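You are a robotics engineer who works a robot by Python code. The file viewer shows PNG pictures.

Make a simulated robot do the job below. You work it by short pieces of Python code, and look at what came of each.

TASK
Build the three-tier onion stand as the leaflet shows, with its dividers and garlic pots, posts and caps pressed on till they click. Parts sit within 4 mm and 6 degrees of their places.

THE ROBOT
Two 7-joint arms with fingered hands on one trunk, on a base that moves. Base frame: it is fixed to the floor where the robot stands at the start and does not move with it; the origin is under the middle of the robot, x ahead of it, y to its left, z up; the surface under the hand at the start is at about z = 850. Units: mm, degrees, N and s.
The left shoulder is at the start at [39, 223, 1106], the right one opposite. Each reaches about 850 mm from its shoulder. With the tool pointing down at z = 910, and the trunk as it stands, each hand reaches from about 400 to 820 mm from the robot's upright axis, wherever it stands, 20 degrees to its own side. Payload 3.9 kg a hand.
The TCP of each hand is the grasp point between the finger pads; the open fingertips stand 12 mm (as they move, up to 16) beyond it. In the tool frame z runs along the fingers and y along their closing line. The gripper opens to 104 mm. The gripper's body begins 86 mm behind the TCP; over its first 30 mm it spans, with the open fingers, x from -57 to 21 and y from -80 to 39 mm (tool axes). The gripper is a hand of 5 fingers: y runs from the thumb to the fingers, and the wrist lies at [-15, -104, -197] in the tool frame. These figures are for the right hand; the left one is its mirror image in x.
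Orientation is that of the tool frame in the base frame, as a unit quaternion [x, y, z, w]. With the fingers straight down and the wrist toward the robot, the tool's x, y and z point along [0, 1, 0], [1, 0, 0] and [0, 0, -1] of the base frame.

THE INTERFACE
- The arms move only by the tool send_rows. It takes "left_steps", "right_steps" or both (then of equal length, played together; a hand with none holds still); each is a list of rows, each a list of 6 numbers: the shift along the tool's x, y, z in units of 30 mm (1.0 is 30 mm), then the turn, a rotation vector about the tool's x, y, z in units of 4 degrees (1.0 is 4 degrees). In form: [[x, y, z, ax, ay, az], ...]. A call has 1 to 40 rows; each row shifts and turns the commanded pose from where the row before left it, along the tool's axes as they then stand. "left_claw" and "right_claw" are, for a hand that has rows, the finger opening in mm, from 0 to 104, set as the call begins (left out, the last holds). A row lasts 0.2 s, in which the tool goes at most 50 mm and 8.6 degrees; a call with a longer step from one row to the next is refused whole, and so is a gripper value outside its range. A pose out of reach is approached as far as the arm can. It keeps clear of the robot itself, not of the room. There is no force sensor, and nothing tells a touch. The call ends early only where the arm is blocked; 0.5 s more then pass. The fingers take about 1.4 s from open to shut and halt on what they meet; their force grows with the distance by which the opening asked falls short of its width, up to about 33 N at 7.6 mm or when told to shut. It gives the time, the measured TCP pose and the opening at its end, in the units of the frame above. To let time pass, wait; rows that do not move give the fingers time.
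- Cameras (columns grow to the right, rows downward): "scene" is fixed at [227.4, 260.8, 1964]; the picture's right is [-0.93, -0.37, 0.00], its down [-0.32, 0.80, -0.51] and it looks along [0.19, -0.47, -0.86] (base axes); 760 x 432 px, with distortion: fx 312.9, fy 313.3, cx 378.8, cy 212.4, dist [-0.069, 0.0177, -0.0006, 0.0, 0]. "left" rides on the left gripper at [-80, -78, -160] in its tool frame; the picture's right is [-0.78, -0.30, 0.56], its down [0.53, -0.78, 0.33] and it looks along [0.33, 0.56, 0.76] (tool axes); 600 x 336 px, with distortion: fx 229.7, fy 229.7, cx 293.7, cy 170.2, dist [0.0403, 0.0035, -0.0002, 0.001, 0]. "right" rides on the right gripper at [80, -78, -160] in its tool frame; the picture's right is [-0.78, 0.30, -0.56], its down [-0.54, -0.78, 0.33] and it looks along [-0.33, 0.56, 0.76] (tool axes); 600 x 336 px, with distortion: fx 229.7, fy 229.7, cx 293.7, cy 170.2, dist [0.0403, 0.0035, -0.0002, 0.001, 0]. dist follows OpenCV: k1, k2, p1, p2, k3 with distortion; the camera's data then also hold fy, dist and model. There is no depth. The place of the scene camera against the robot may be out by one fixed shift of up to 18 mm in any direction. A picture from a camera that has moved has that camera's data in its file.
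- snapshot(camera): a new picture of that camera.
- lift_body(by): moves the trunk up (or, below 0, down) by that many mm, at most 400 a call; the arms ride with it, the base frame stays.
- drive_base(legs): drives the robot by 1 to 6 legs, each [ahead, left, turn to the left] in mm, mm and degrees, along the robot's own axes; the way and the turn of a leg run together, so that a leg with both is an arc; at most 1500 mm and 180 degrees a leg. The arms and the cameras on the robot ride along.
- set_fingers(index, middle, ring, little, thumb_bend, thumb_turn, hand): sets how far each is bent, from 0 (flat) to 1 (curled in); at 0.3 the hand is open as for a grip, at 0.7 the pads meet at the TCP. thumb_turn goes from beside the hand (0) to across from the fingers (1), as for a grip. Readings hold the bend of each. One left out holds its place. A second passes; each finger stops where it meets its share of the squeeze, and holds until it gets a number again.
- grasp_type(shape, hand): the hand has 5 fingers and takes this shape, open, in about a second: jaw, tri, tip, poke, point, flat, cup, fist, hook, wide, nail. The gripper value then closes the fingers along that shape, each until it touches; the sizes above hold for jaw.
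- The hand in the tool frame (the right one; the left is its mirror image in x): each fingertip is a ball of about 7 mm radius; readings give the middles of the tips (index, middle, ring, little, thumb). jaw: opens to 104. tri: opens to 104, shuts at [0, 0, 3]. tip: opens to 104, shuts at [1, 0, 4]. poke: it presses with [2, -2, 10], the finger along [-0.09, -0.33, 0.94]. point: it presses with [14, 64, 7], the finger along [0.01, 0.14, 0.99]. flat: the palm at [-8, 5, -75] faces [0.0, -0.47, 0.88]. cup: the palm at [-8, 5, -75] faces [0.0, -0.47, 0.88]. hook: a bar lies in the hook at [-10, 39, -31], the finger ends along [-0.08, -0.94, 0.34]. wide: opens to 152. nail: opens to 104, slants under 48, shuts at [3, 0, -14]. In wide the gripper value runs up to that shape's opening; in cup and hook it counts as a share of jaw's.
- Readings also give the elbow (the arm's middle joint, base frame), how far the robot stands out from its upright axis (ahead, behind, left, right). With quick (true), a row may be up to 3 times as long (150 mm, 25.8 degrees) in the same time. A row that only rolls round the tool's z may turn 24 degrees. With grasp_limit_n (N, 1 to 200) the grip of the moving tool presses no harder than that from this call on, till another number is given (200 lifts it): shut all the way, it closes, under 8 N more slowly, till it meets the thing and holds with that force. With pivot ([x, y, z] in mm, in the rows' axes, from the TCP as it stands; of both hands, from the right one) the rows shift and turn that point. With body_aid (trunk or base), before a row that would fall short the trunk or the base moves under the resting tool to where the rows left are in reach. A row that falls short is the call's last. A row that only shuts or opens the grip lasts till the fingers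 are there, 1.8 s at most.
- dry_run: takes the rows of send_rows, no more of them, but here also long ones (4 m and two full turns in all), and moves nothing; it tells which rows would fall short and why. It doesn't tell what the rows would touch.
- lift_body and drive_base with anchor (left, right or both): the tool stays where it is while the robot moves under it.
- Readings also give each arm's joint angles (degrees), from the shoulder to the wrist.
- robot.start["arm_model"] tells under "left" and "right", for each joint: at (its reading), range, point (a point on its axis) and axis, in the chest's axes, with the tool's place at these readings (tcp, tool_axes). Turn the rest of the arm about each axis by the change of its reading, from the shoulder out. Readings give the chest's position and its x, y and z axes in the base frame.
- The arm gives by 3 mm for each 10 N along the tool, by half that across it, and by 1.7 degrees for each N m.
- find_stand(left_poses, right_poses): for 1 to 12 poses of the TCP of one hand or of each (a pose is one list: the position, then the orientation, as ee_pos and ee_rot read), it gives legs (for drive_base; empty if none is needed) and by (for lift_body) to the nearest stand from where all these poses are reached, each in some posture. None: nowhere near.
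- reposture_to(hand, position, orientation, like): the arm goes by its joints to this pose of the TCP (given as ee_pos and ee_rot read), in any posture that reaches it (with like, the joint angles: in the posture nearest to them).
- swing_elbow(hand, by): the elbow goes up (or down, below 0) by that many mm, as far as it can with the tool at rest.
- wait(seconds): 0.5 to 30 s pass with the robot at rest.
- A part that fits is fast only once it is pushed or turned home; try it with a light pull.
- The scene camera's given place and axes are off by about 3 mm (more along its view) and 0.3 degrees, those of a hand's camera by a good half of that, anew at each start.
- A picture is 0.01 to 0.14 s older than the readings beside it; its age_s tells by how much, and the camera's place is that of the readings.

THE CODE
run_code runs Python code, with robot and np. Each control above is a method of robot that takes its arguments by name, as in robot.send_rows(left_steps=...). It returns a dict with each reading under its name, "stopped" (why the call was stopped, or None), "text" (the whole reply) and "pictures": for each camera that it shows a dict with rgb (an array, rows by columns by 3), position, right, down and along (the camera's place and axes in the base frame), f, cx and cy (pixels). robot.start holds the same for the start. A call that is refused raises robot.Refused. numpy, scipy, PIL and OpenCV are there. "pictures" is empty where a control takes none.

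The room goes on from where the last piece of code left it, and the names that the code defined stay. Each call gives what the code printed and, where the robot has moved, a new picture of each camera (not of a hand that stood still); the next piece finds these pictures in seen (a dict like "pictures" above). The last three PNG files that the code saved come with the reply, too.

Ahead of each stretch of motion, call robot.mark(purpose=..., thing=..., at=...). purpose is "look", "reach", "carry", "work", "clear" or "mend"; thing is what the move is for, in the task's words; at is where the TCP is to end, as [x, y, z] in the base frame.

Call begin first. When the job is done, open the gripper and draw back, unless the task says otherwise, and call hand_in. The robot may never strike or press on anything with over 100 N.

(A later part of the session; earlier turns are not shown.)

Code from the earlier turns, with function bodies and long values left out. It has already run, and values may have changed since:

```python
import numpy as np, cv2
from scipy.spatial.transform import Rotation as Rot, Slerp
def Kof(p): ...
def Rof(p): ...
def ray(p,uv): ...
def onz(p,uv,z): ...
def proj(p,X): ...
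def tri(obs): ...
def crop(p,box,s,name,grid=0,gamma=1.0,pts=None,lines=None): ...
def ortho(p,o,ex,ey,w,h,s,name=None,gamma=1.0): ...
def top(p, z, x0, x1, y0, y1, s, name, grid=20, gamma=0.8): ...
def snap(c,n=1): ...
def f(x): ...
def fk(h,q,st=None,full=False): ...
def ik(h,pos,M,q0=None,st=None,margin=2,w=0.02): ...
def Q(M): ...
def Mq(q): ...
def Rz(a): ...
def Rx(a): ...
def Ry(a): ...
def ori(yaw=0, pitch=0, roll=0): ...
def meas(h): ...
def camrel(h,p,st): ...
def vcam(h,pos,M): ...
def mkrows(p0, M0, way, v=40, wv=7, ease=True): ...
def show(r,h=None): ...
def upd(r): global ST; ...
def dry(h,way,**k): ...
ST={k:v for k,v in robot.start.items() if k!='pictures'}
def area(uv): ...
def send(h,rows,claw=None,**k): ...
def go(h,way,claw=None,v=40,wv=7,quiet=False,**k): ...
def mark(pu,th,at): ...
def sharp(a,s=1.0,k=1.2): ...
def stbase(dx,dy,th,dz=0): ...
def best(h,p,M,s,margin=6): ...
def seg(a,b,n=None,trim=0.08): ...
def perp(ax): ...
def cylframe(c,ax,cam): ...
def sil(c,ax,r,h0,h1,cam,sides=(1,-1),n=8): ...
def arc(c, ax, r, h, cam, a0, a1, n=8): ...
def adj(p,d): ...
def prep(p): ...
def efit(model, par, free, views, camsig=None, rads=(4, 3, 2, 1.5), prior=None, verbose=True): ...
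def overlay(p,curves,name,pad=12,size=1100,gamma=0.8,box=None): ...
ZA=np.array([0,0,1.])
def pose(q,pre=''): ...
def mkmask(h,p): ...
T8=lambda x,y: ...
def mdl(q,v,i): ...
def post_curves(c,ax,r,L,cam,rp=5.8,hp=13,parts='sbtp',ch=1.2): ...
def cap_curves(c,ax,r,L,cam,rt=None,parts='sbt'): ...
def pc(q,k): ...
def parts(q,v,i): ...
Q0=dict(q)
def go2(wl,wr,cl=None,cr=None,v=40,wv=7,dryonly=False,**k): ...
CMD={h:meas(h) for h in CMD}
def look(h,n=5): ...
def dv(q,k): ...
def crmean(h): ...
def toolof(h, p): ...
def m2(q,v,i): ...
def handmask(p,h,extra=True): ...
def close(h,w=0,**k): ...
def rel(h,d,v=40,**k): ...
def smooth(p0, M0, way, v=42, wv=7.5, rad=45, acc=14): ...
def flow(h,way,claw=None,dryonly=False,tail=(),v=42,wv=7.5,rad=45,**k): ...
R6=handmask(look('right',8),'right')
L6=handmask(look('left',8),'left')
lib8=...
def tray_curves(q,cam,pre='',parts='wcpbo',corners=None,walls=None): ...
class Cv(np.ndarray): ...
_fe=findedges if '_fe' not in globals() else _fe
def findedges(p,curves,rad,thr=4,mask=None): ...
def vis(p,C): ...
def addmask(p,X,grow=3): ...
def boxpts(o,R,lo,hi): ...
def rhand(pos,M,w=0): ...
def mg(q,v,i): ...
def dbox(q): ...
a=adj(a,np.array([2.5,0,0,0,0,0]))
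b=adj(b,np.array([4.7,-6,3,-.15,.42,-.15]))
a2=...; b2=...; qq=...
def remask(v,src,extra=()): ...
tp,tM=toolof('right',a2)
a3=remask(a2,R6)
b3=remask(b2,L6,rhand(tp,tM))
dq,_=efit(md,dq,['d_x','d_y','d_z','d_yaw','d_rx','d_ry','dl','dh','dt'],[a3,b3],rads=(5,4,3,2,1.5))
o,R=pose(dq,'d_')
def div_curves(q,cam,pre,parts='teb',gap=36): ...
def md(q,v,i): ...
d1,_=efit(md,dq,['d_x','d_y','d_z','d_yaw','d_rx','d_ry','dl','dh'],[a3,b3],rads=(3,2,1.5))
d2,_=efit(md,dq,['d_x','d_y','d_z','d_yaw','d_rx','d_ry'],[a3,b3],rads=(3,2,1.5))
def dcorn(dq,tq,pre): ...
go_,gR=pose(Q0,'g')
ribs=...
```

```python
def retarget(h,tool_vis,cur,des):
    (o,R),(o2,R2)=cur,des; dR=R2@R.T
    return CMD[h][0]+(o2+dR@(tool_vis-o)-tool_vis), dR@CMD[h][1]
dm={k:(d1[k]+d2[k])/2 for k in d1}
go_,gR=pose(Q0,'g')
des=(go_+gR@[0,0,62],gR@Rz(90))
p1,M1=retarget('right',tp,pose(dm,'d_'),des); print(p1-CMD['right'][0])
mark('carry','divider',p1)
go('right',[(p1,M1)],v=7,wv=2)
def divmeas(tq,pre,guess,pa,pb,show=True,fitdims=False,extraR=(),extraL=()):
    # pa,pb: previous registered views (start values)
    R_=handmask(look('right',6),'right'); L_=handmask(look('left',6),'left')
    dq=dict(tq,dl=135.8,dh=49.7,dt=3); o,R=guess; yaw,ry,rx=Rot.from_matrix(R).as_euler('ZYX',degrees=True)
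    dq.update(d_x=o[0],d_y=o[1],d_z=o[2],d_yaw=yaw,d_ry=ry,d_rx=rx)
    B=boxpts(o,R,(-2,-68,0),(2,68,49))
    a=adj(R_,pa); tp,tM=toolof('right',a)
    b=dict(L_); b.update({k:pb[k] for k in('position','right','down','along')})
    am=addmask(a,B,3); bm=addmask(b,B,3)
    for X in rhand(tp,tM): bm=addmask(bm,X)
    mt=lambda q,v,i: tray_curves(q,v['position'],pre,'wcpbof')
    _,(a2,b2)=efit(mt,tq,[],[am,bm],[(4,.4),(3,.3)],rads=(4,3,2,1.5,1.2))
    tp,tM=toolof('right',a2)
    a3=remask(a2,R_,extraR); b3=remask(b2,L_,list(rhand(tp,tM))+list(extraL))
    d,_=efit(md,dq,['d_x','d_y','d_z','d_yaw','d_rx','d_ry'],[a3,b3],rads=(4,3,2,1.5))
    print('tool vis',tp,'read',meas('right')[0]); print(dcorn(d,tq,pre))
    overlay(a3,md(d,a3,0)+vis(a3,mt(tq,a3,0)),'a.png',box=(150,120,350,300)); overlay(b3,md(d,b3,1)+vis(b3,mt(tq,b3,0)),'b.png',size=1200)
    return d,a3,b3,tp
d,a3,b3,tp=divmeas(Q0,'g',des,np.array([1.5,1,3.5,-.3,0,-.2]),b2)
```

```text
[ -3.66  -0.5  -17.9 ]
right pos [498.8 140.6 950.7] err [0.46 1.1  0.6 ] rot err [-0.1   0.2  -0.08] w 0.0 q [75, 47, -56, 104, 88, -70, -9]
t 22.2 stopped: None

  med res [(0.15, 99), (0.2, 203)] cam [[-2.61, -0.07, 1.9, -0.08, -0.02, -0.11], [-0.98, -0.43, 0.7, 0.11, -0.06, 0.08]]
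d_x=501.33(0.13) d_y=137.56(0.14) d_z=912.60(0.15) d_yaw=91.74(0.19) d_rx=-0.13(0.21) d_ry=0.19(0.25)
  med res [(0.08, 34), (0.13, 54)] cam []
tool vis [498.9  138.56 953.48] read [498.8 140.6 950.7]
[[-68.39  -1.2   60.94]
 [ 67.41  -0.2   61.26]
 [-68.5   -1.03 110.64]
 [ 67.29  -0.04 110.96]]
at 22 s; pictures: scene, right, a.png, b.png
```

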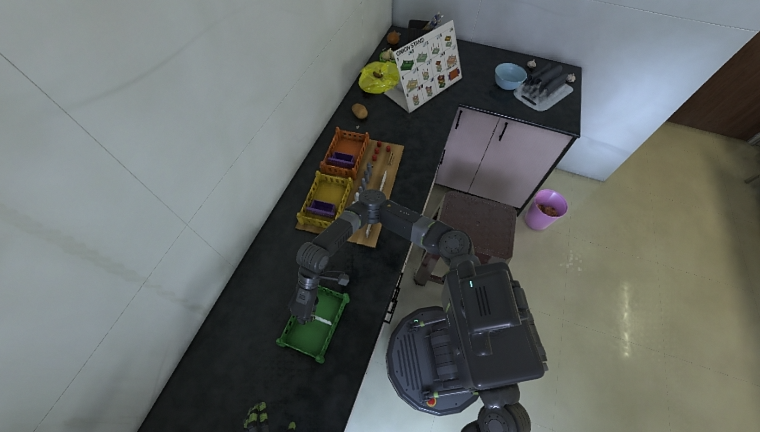

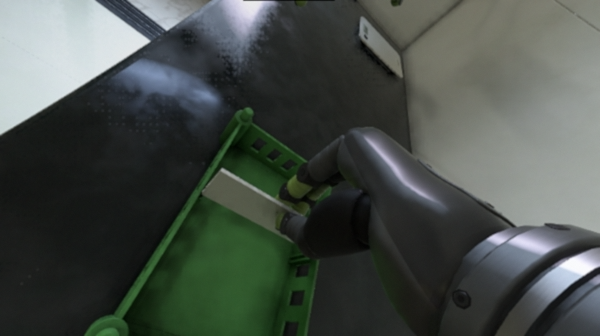

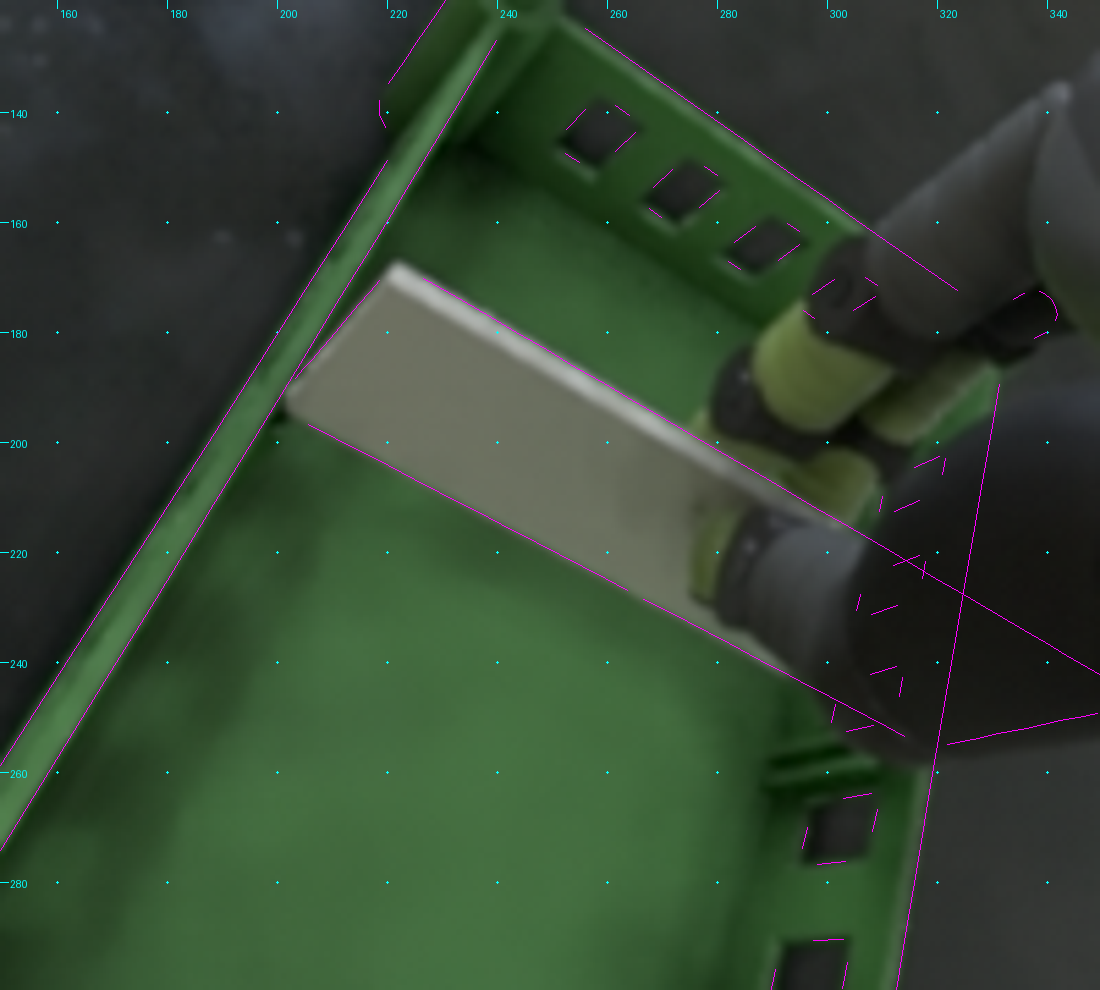

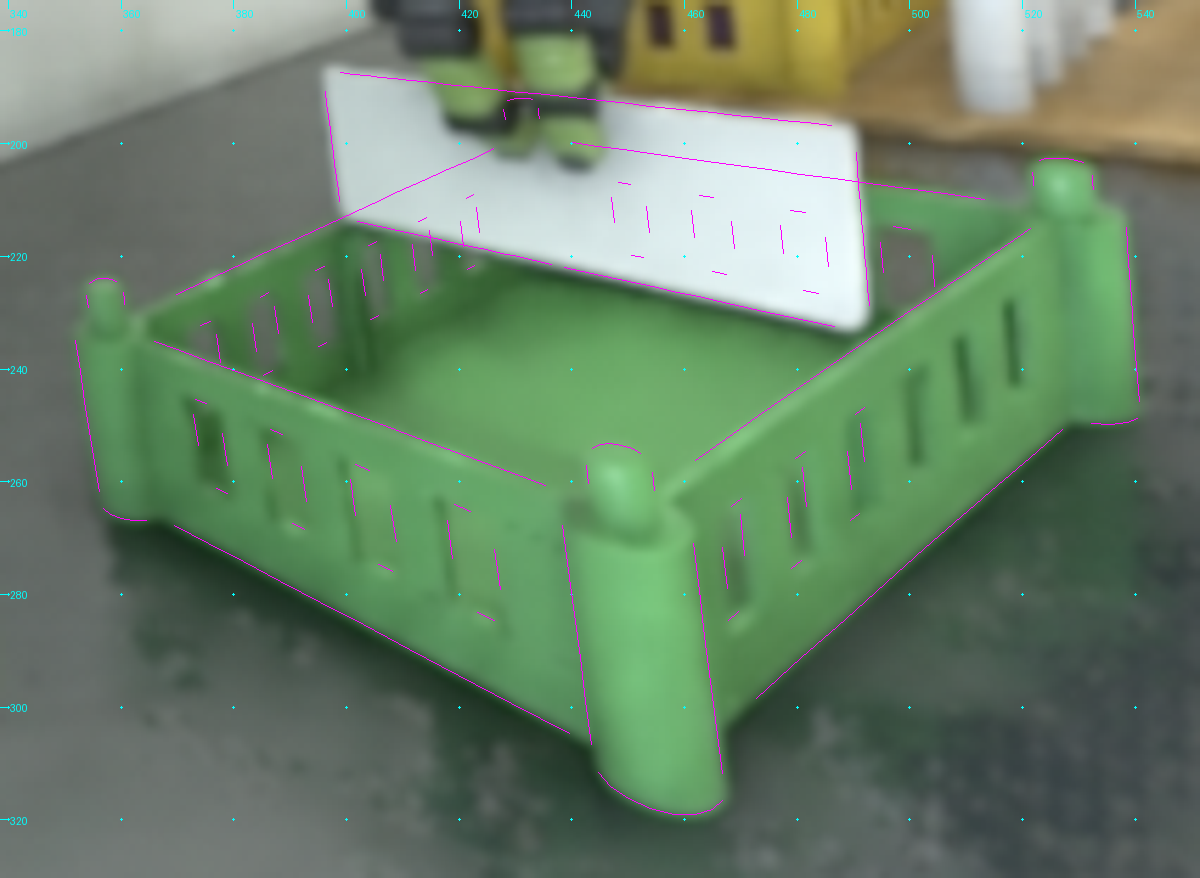

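```python
des=(go_+gR@[0,0,59],gR@Rz(90))
p1,M1=retarget('right',tp,pose(d,'d_'),des)
mark('work','divider',p1-[0,0,52])
go('right',[(p1,M1,4),(p1-[0,0,20],M1,4)])
d,a3,b3,tp=divmeas(Q0,'g',(go_+gR@[0,0,39],gR@Rz(90)),np.array([0,1,4,-.3,0,-.2]),b3,extraL=[boxpts(go_,gR,(-72,-110,0),(-68,110,59))])
```

```text
right pos [500.3 139.6 927.2] err [ 1.38 -0.49 -0.81] rot err [-0.4   0.2  -0.11] w 0.0 q [73, 47, -56, 105, 86, -68, -10]
t 23.8 stopped: None

  med res [(0.16, 92), (0.19, 193)] cam [[-0.22, -0.28, 1.43, -0.01, -0.16, -0.14], [0.37, 0.02, 0.1, 0.02, 0.03, -0.03]]
d_x=501.69(0.17) d_y=138.43(0.15) d_z=891.00(0.16) d_yaw=91.26(0.20) d_rx=0.32(0.23) d_ry=0.08(0.24)
  med res [(0.08, 34), (0.11, 45)] cam []
tool vis [499.54 139.72 931.76] read [500.3 139.6 927.2]
[[-68.     0.25  39.88]
 [ 67.79   0.08  39.12]
 [-67.73   0.31  89.58]
 [ 68.07   0.15  88.82]]
at 24 s; pictures: scene, right, a.png, b.png
```

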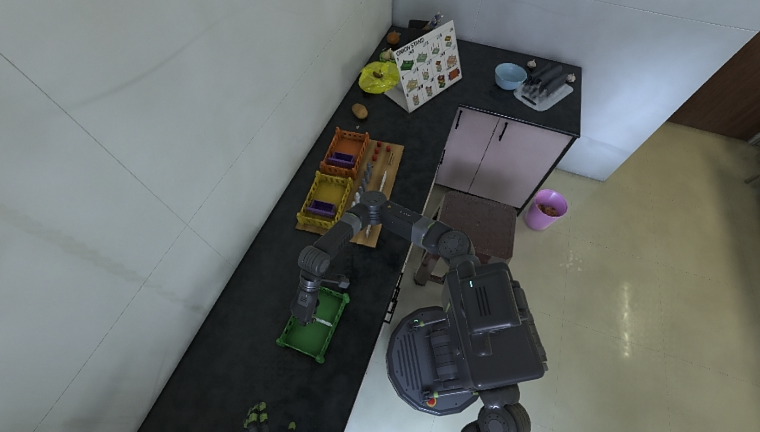

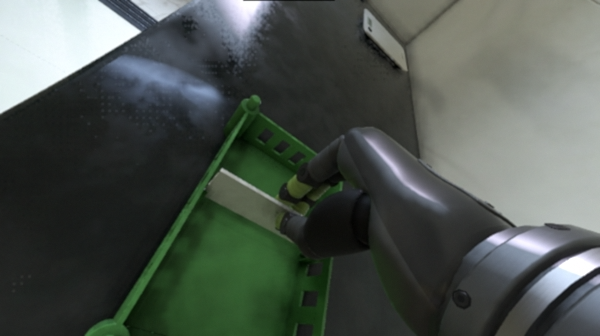

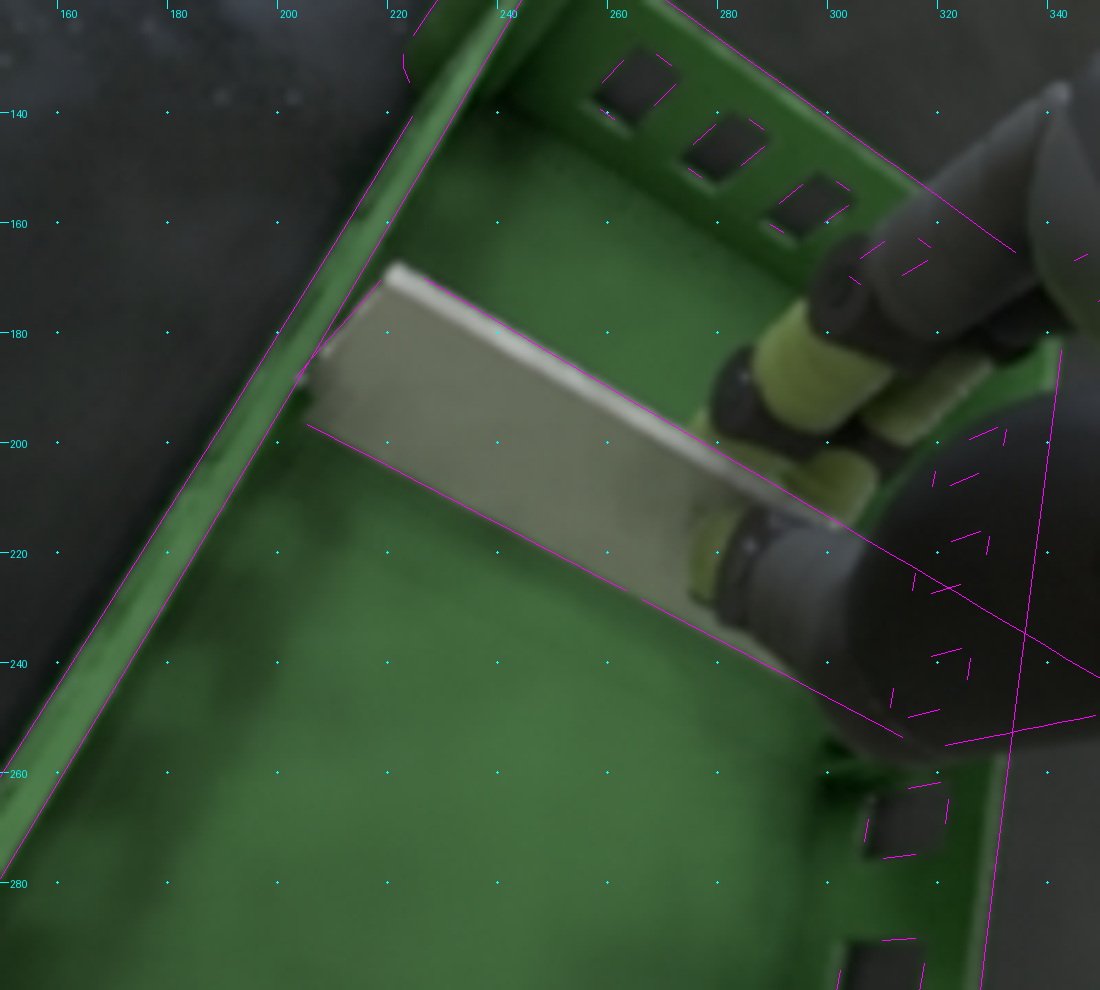

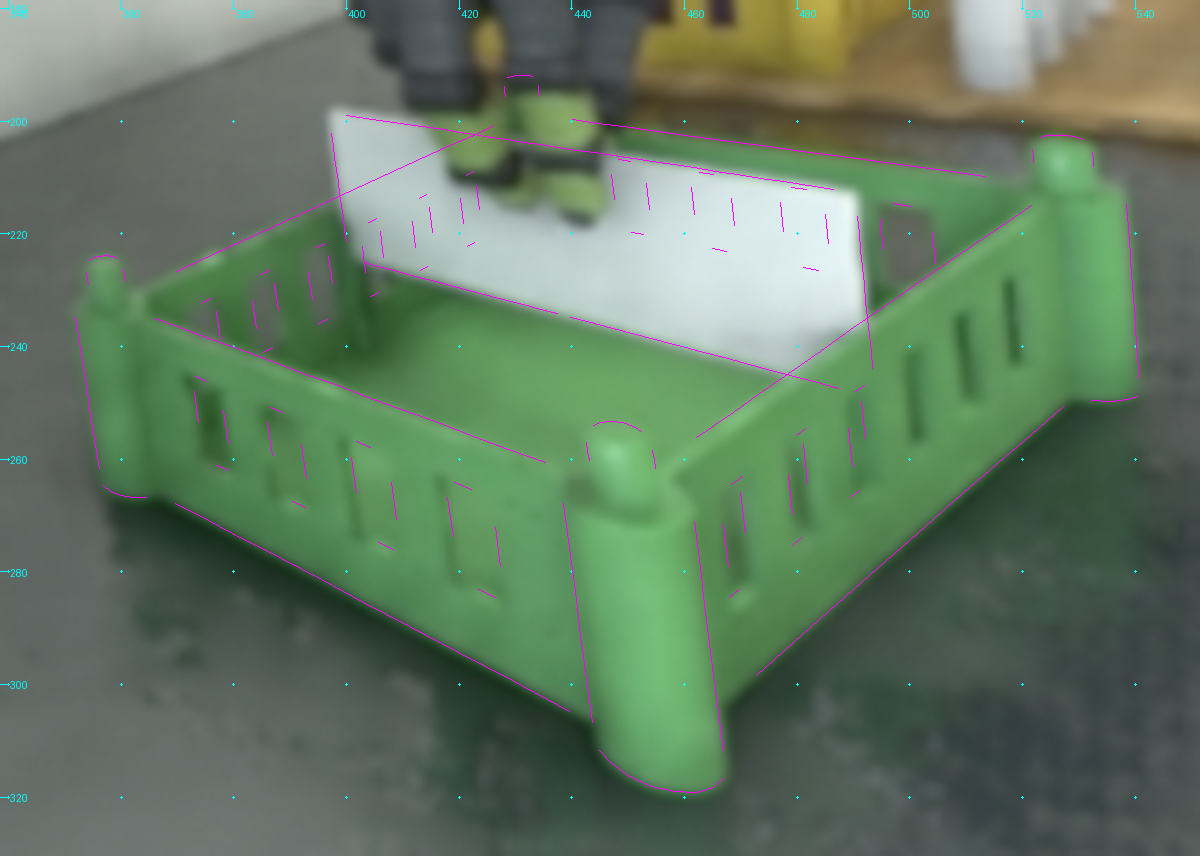

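```python
go('right',[(CMD['right'][0]-[0,0,27],None,7),(CMD['right'][0]-[0,0,36],None,3)])
d,a3,b3,tp=divmeas(Q0,'g',(go_+gR@[0,0,7],gR@Rz(90)),np.array([0,1,4,-.3,0,-.2]),b3,extraL=[boxpts(go_,gR,(-72,-110,0),(-68,110,59)),boxpts(go_,gR,(-72,103,0),(72,107,59))])
print(CMD['right'][0],ST['right_fingertips'])
```

```text
right pos [498.6 141.4 894.6] err [-0.32  1.31  2.59] rot err [-0.17 -0.02 -0.24] w 0.0 q [69, 48, -57, 105, 83, -64, -11]
t 25.4 stopped: None

  med res [(0.14, 87), (0.19, 180)] cam [[-0.16, -1.68, 1.32, 0.06, -0.05, -0.13], [0.17, 0.04, -0.21, -0.04, 0.06, -0.03]]
d_x=500.33(0.24) d_y=138.12(0.15) d_z=859.64(0.19) d_yaw=90.97(0.25) d_rx=0.48(0.26) d_ry=-0.34(0.28)
  med res [(0.12, 32), (0.15, 33)] cam []
tool vis [499.15 139.63 899.61] read [498.6 141.4 894.6]
[[-69.37   0.3    8.71]
 [ 66.43  -0.53   7.57]
 [-68.95  -0.    58.41]
 [ 66.84  -0.83  57.26]]
[498.92 140.09 892.01] [[9.9, 3.3, 3.3], [-9.4, 4.4, 3.8], [-25.0, -5.1, -65.8], [-36.9, -6.1, -70.9], [0.5, -6.8, 1.8]]
at 25 s; pictures: scene, right, a.png, b.png
```

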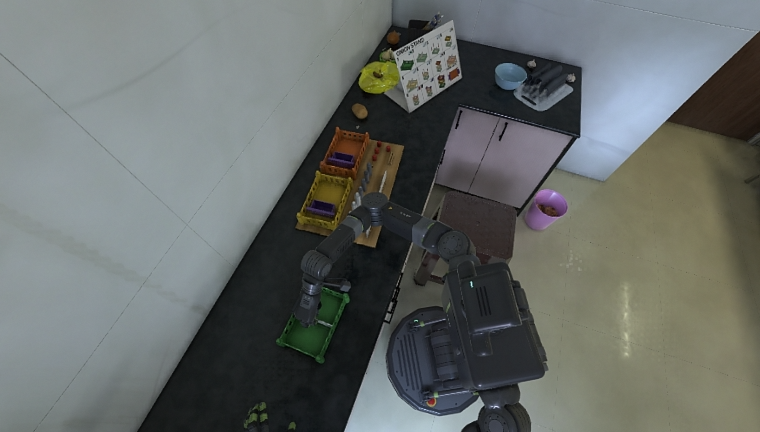

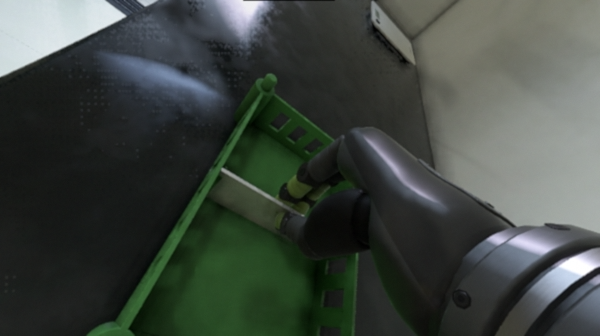

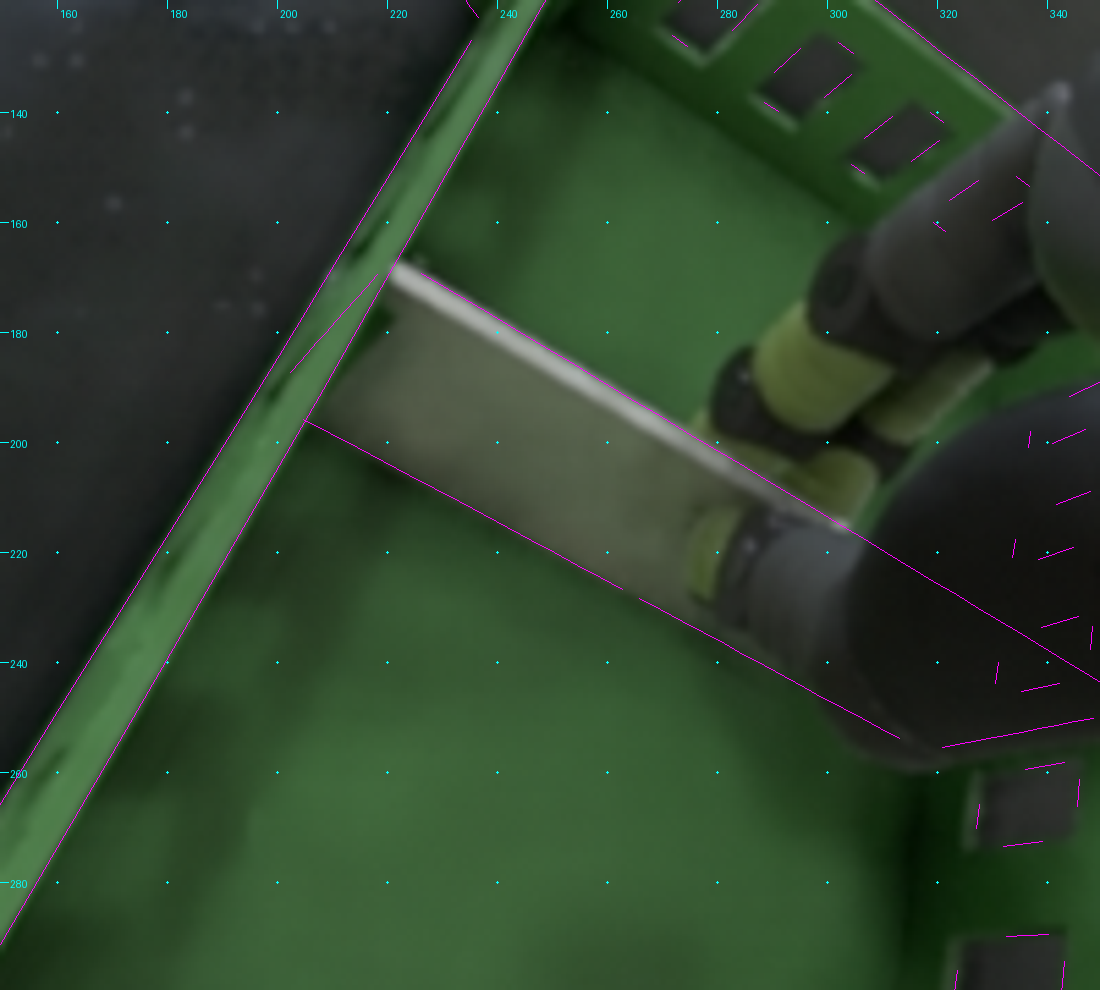

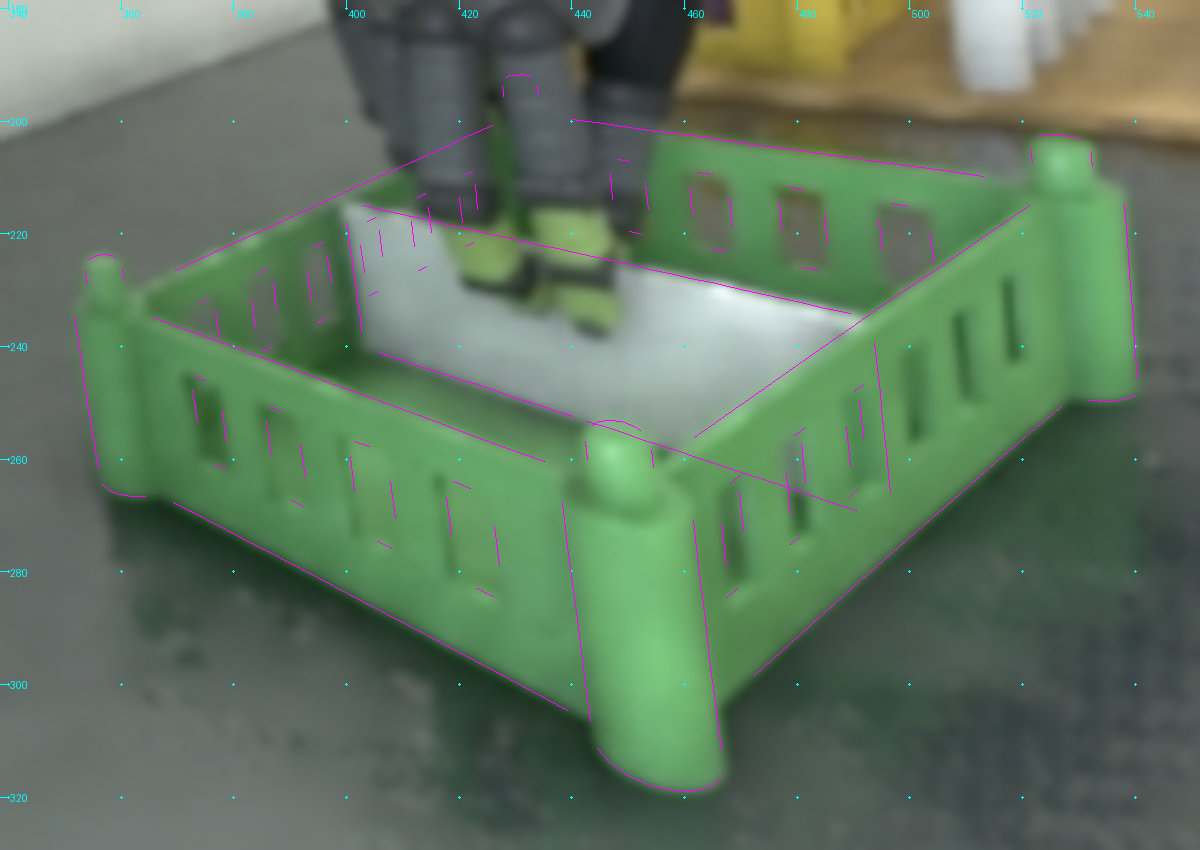

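```python
OFF=np.array([0,0,-3.5])
def release(h,w,unload=0,n=1):
    rows,p,M=mkrows(*CMD[h],[(CMD[h][0]+[0,0,unload],None)]); 
    r=send(h,rows+[[0.]*6]*n,w); CMD[h]=(p,M); show(r,h); return r
def src(k): return np.array([Q0[f'p{k}x'],Q0[f'p{k}y'],Q0['bz']])
mark('clear','divider',CMD['right'][0]+[0,0,70])
release('right',24,3.5)
p=CMD['right'][0]; hov=src(3)+[0,0,Q0['wL']+14+22]+OFF
way=[(p+[0,0,85],None),(np.array([510,-130,1025.]),ori(40)),(hov+[0,0,45],ori(10)),(hov,ori(7.4))]
print(flow('right',way,dryonly=True))
mark('reach','white post',hov)
flow('right',way,claw=38,rad=35)
Ra=handmask(look('right',6),'right'); La=handmask(look('left',6),'left')
print(ST['right_fingertips'])
crop(La,(330,170,560,330),5.5,'b.png',grid=20,gamma=0.9)
def msrc(ks,trays='y',dvs=(0,1)):
    def m(q,v,i):
        cam=v['position']; C=[]
        for k in ks: C+=post_curves([q[f'p{k}x'],q[f'p{k}y'],q['bz']],ZA,10.6,q['wL'] if k<4 else q['gL'],cam,hp=q['php'],rp=5.6)
        for k in dvs: C+=div_curves(dv(q,k),cam,'')
        for t in trays: C+=tray_curves(q,cam,t,'wcpbof')
        return C
    return m
m=msrc(range(8))
_,(va,)=efit(m,Q0,[],[adj(Ra,np.array([0,0,3.5,0,0,0]))],[(3,.3)])
print('vis',toolof('right',va)[0],'cmd',CMD['right'][0],'post',src(3))
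overlay(va,vis(va,m(Q0,va,0)),'a.png',size=1400,box=(0,0,400,336))
```

```text
right pos [498.6 141.5 894.2] err [-0.32  1.41 -1.31] rot err [-0.29  0.09 -0.23] w 9.7 q [69, 47, -57, 105, 83, -64, -11]
t 26.3 stopped: None
(17, 'every row is in reach\nright fingertips at the last pose, as now bent (base frame): [[567.0, -320.0, 976.0], [569.0, -338.0, 976.0], [545.0, -357.0, 1039.0], [546.0, -369.0, 1045.0], [529.0, -334.0, 978.0]]')
right pos [ 549.4 -332.4  979.9] err [-0.    0.14  1.16] rot err [-0.01  0.16  0.14] w 39.3 q [76, 119, -65, 117, 86, -59, 27]
t 31.4 stopped: None
[[9.0, 25.8, 3.9], [-8.7, 26.0, 4.4], [-25.3, -6.7, -56.3], [-36.3, -8.4, -60.7], [0.4, -26.9, 2.1]]

  med res [(0.24, 504)] cam [[-0.04, -2.08, -1.32, -0.01, 0.02, -0.16]]
vis [ 548.87 -332.61  981.58] cmd [ 549.4  -332.54  978.74] post [ 549.4  -332.54  863.11]
at 31 s; pictures: scene, right, b.png, a.png
```

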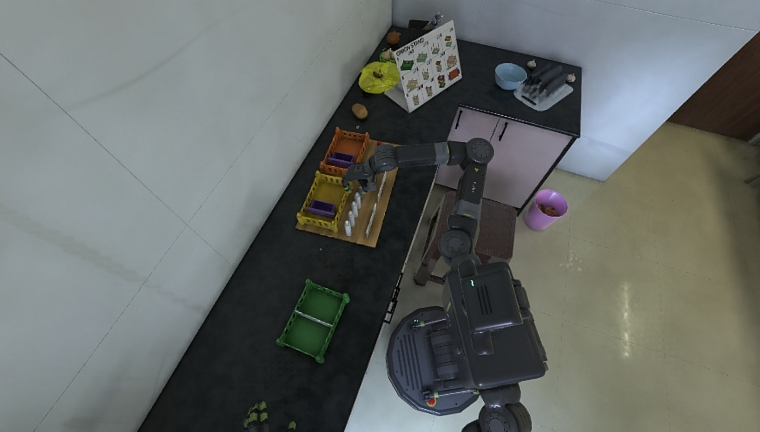

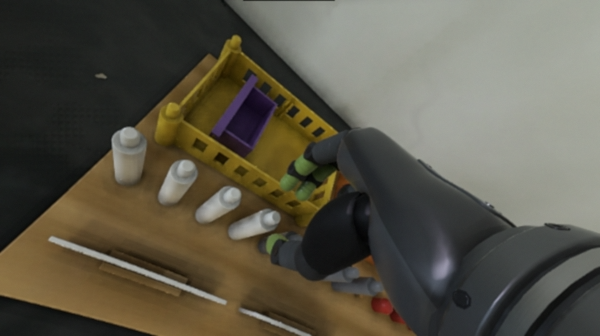

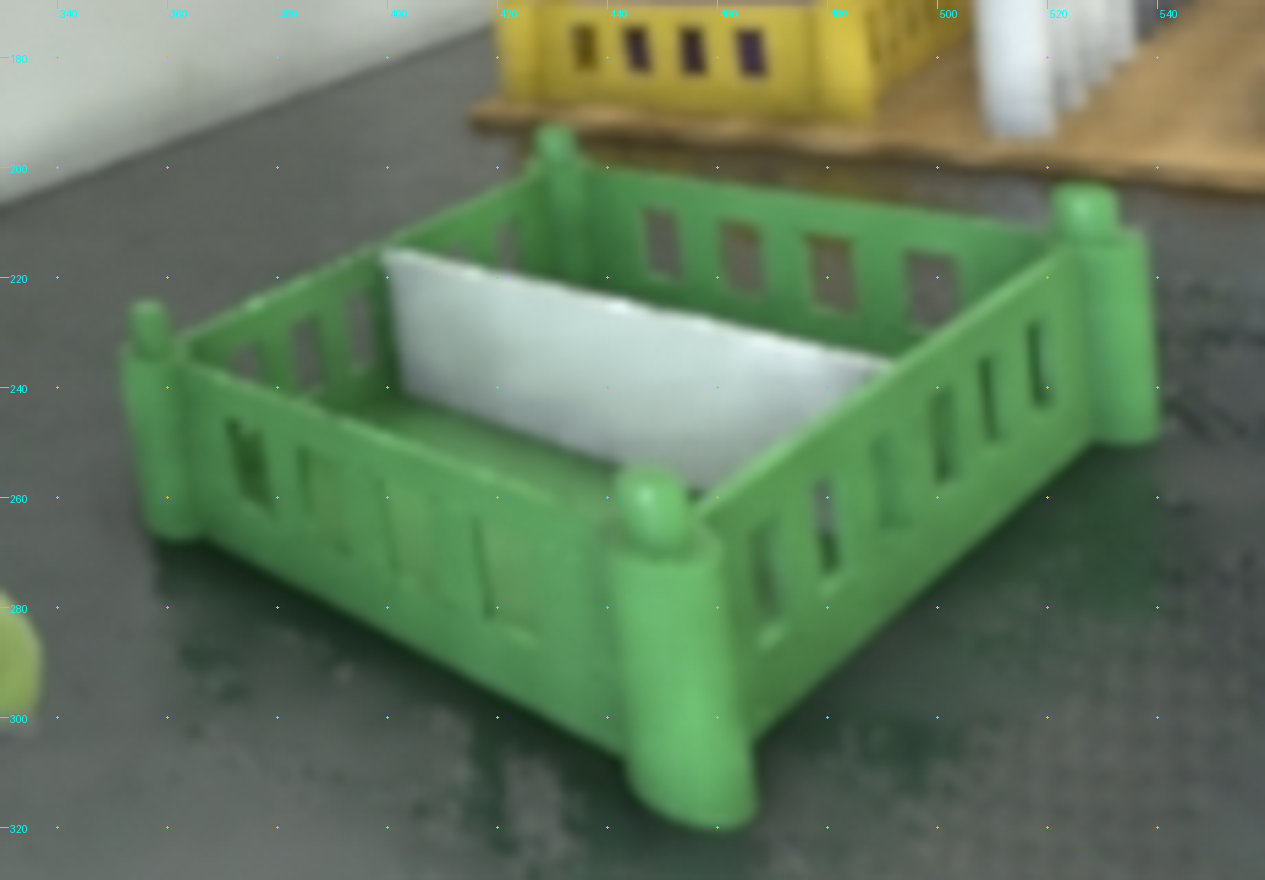

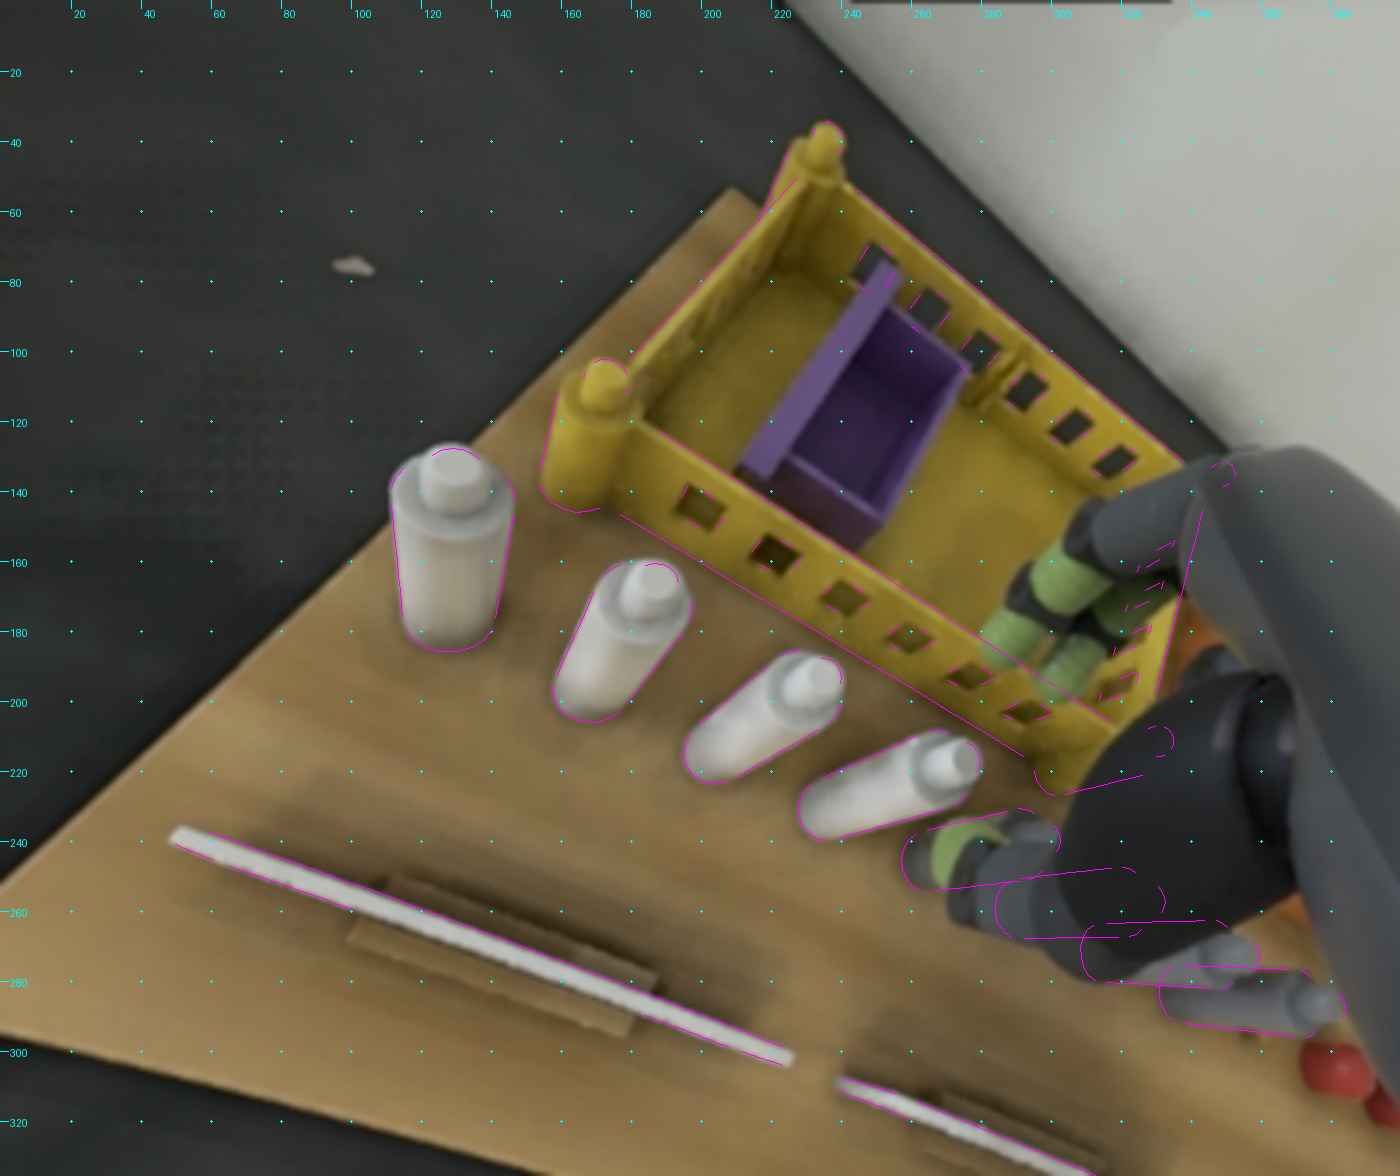

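```python
def m3(q,v,i):
    C=m(q,v,i)
    for k in range(4): C.append(arc([q[f'p{k}x'],q[f'p{k}y'],q['bz']],ZA,10.6,q['wL'],v['position'],-60,60,6))
    return C
qq,(va,)=efit(m3,Q0,['wL','php','dt']+[f'p{k}{a}' for k in range(4) for a in 'xy'],[va],[(1,.2)],rads=(2.5,2,1.5))
print(toolof('right',va)[0])
g=src(3)+[0.3,0,84-11]+[0,0,-3]
mark('reach','white post',g)
go('right',[(g,None)],v=14)
close('right')
Rb=handmask(look('right',6),'right')
crop(Rb,(190,140,350,280),8,'a.png',grid=20,gamma=0.8,lines=post_curves(src(3)+[0,0,-3],ZA,10.6,84,Rb['position']))
```

```text
wL=83.05(0.47) php=15.02(0.34) dt=3.11(0.09) p0x=533.41(0.17) p0y=-204.57(0.18) p1x=538.97(0.19) p1y=-247.29(0.14) p2x=544.34(0.20) p2y=-289.99(0.15) p3x=549.87(0.20) p3y=-332.68(0.19)
  med res [(0.18, 524)] cam [[-0.04, 0.71, 0.1, -0.08, -0.02, -0.07]]
[ 548.81 -332.23  981.8 ]
right pos [ 550.  -331.6  933.7] err [0.3  0.94 0.59] rot err [-0.02  0.32  0.14] w 39.3 q [75, 119, -73, 119, 80, -51, 30]
t 32.5 stopped: None
right pos [ 550.  -331.5  934.1] err [0.3  1.04 0.99] rot err [-0.01  0.16  0.14] w 8.9 q [75, 119, -73, 119, 80, -51, 30]
t 34.4 stopped: None
[[9.9, 7.8, 3.1], [-5.7, 13.9, 4.6], [-25.2, -7.0, -61.2], [-34.7, -7.9, -67.2], [-0.7, -14.6, 1.6]]
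at 34 s; pictures: scene, right, a.png
```

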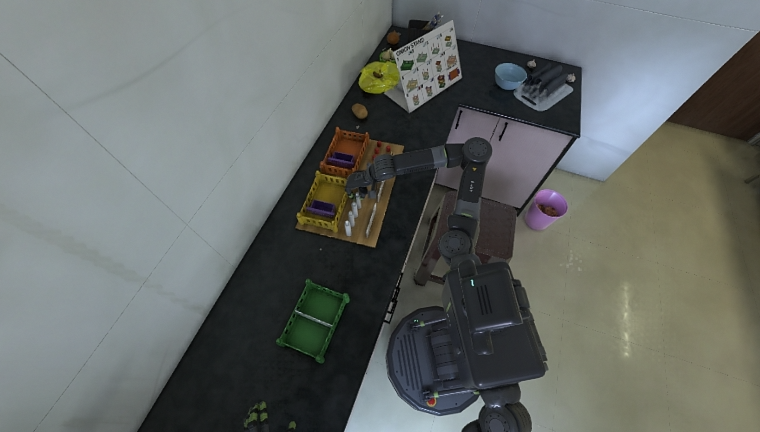

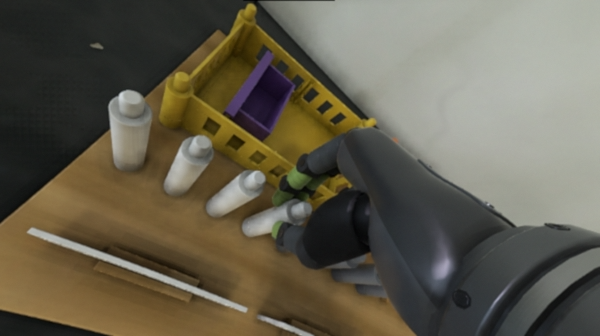

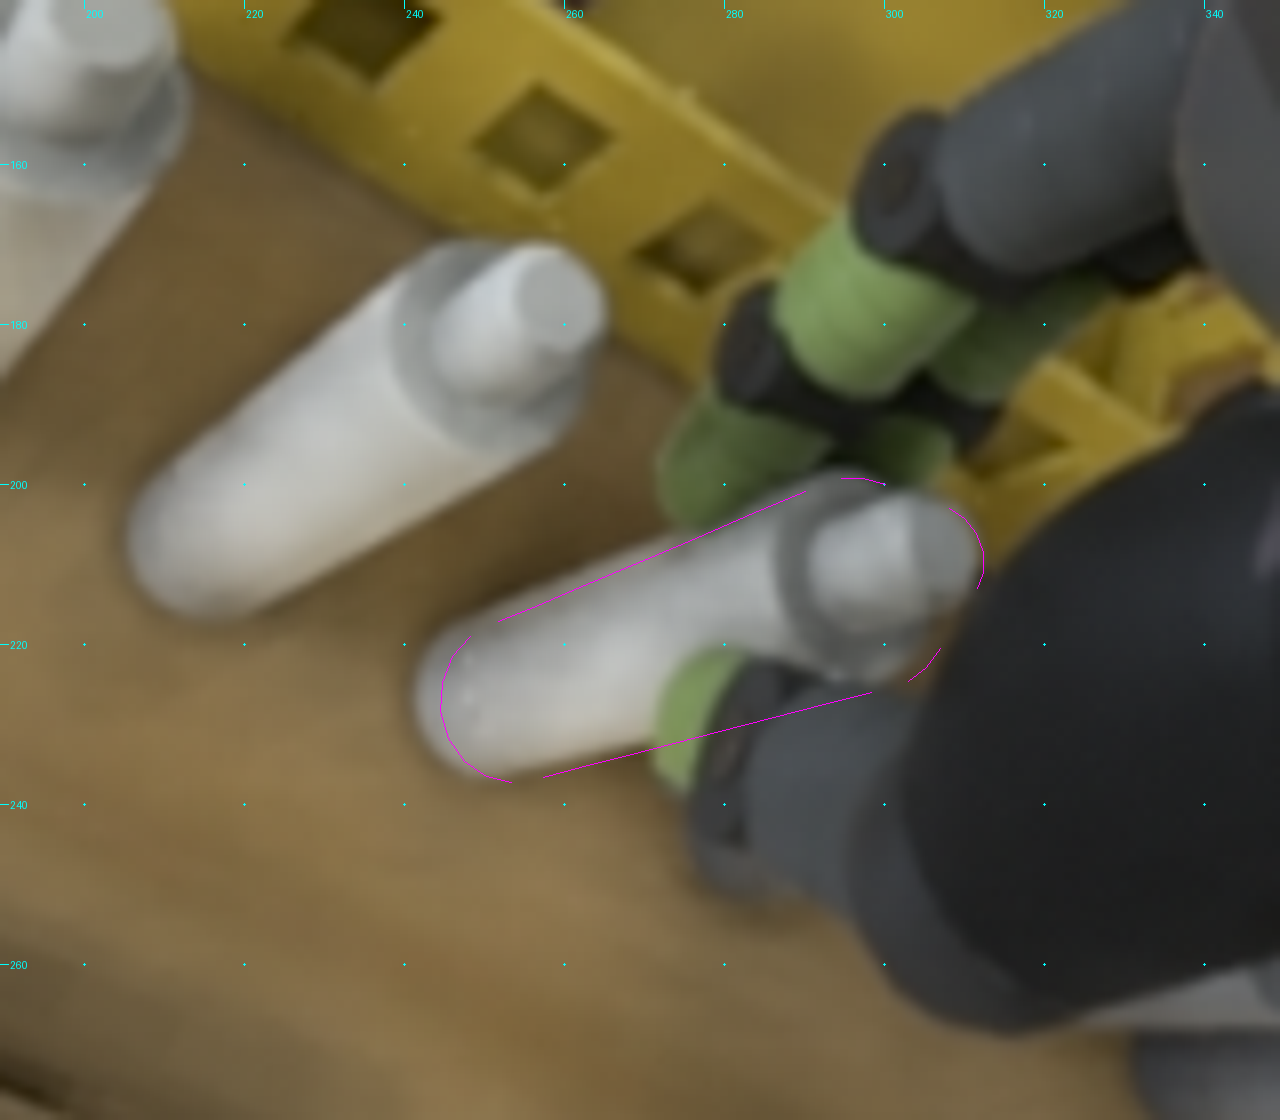

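```python
CN={'NL':(-70,105),'FL':(70,105),'FR':(70,-105),'NR':(-70,-105)}
def corner(q,pre,c,z): o,R=pose(q,pre); return o+R@[CN[c][0],CN[c][1],z]
tgt=corner(Q0,'g','FL',73+12+73)+OFF
p=CMD['right'][0]
way=[(p+[0,0,125],None),(np.array([520,60,1050.]),ori(45)),(tgt+[0,0,30],ori(55)),(tgt,ori(55))]
print(flow('right',way,dryonly=True))
mark('carry','white post',tgt)
flow('right',way,rad=35)
print(ST['right_fingertips'])
Ra=handmask(look('right',6),'right'); La=handmask(look('left',6),'left')
tp,tM=meas('right'); c0=tp+[0,0,-73+3.5]
a=adj(Ra,np.array([0,0,3.5,0,0,0])); b=dict(La); b.update({k:b3[k] for k in('position','right','down','along')})
overlay(a,vis(a,mg(Q0,a,0))+post_curves(c0,ZA,10.6,83,a['position'],hp=15),'a.png',box=(60,100,360,336),size=1400)
overlay(b,vis(b,mg(Q0,b,0))+post_curves(c0,ZA,10.6,83,b['position'],hp=15),'b.png',size=1400)
```

```text
(20, 'every row is in reach\nright fingertips at the last pose, as now bent (base frame): [[566.0, 258.0, 1003.0], [582.0, 253.0, 1002.0], [586.0, 226.0, 1067.0], [594.0, 219.0, 1073.0], [561.0, 233.0, 1004.0]]')
right pos [ 570.6  246.4 1005.4] err [ 1.25  1.54 -0.6 ] rot err [0.03 0.11 0.09] w 5.1 q [86, 22, -56, 81, 59, -85, 24]
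t 39.6 stopped: None
[[7.2, -0.6, 0.1], [-9.4, 19.4, 7.5], [-25.2, -4.5, -64.5], [-36.8, -6.3, -71.4], [-1.5, -7.4, 1.5]]
at 40 s; pictures: scene, right, a.png, b.png
```

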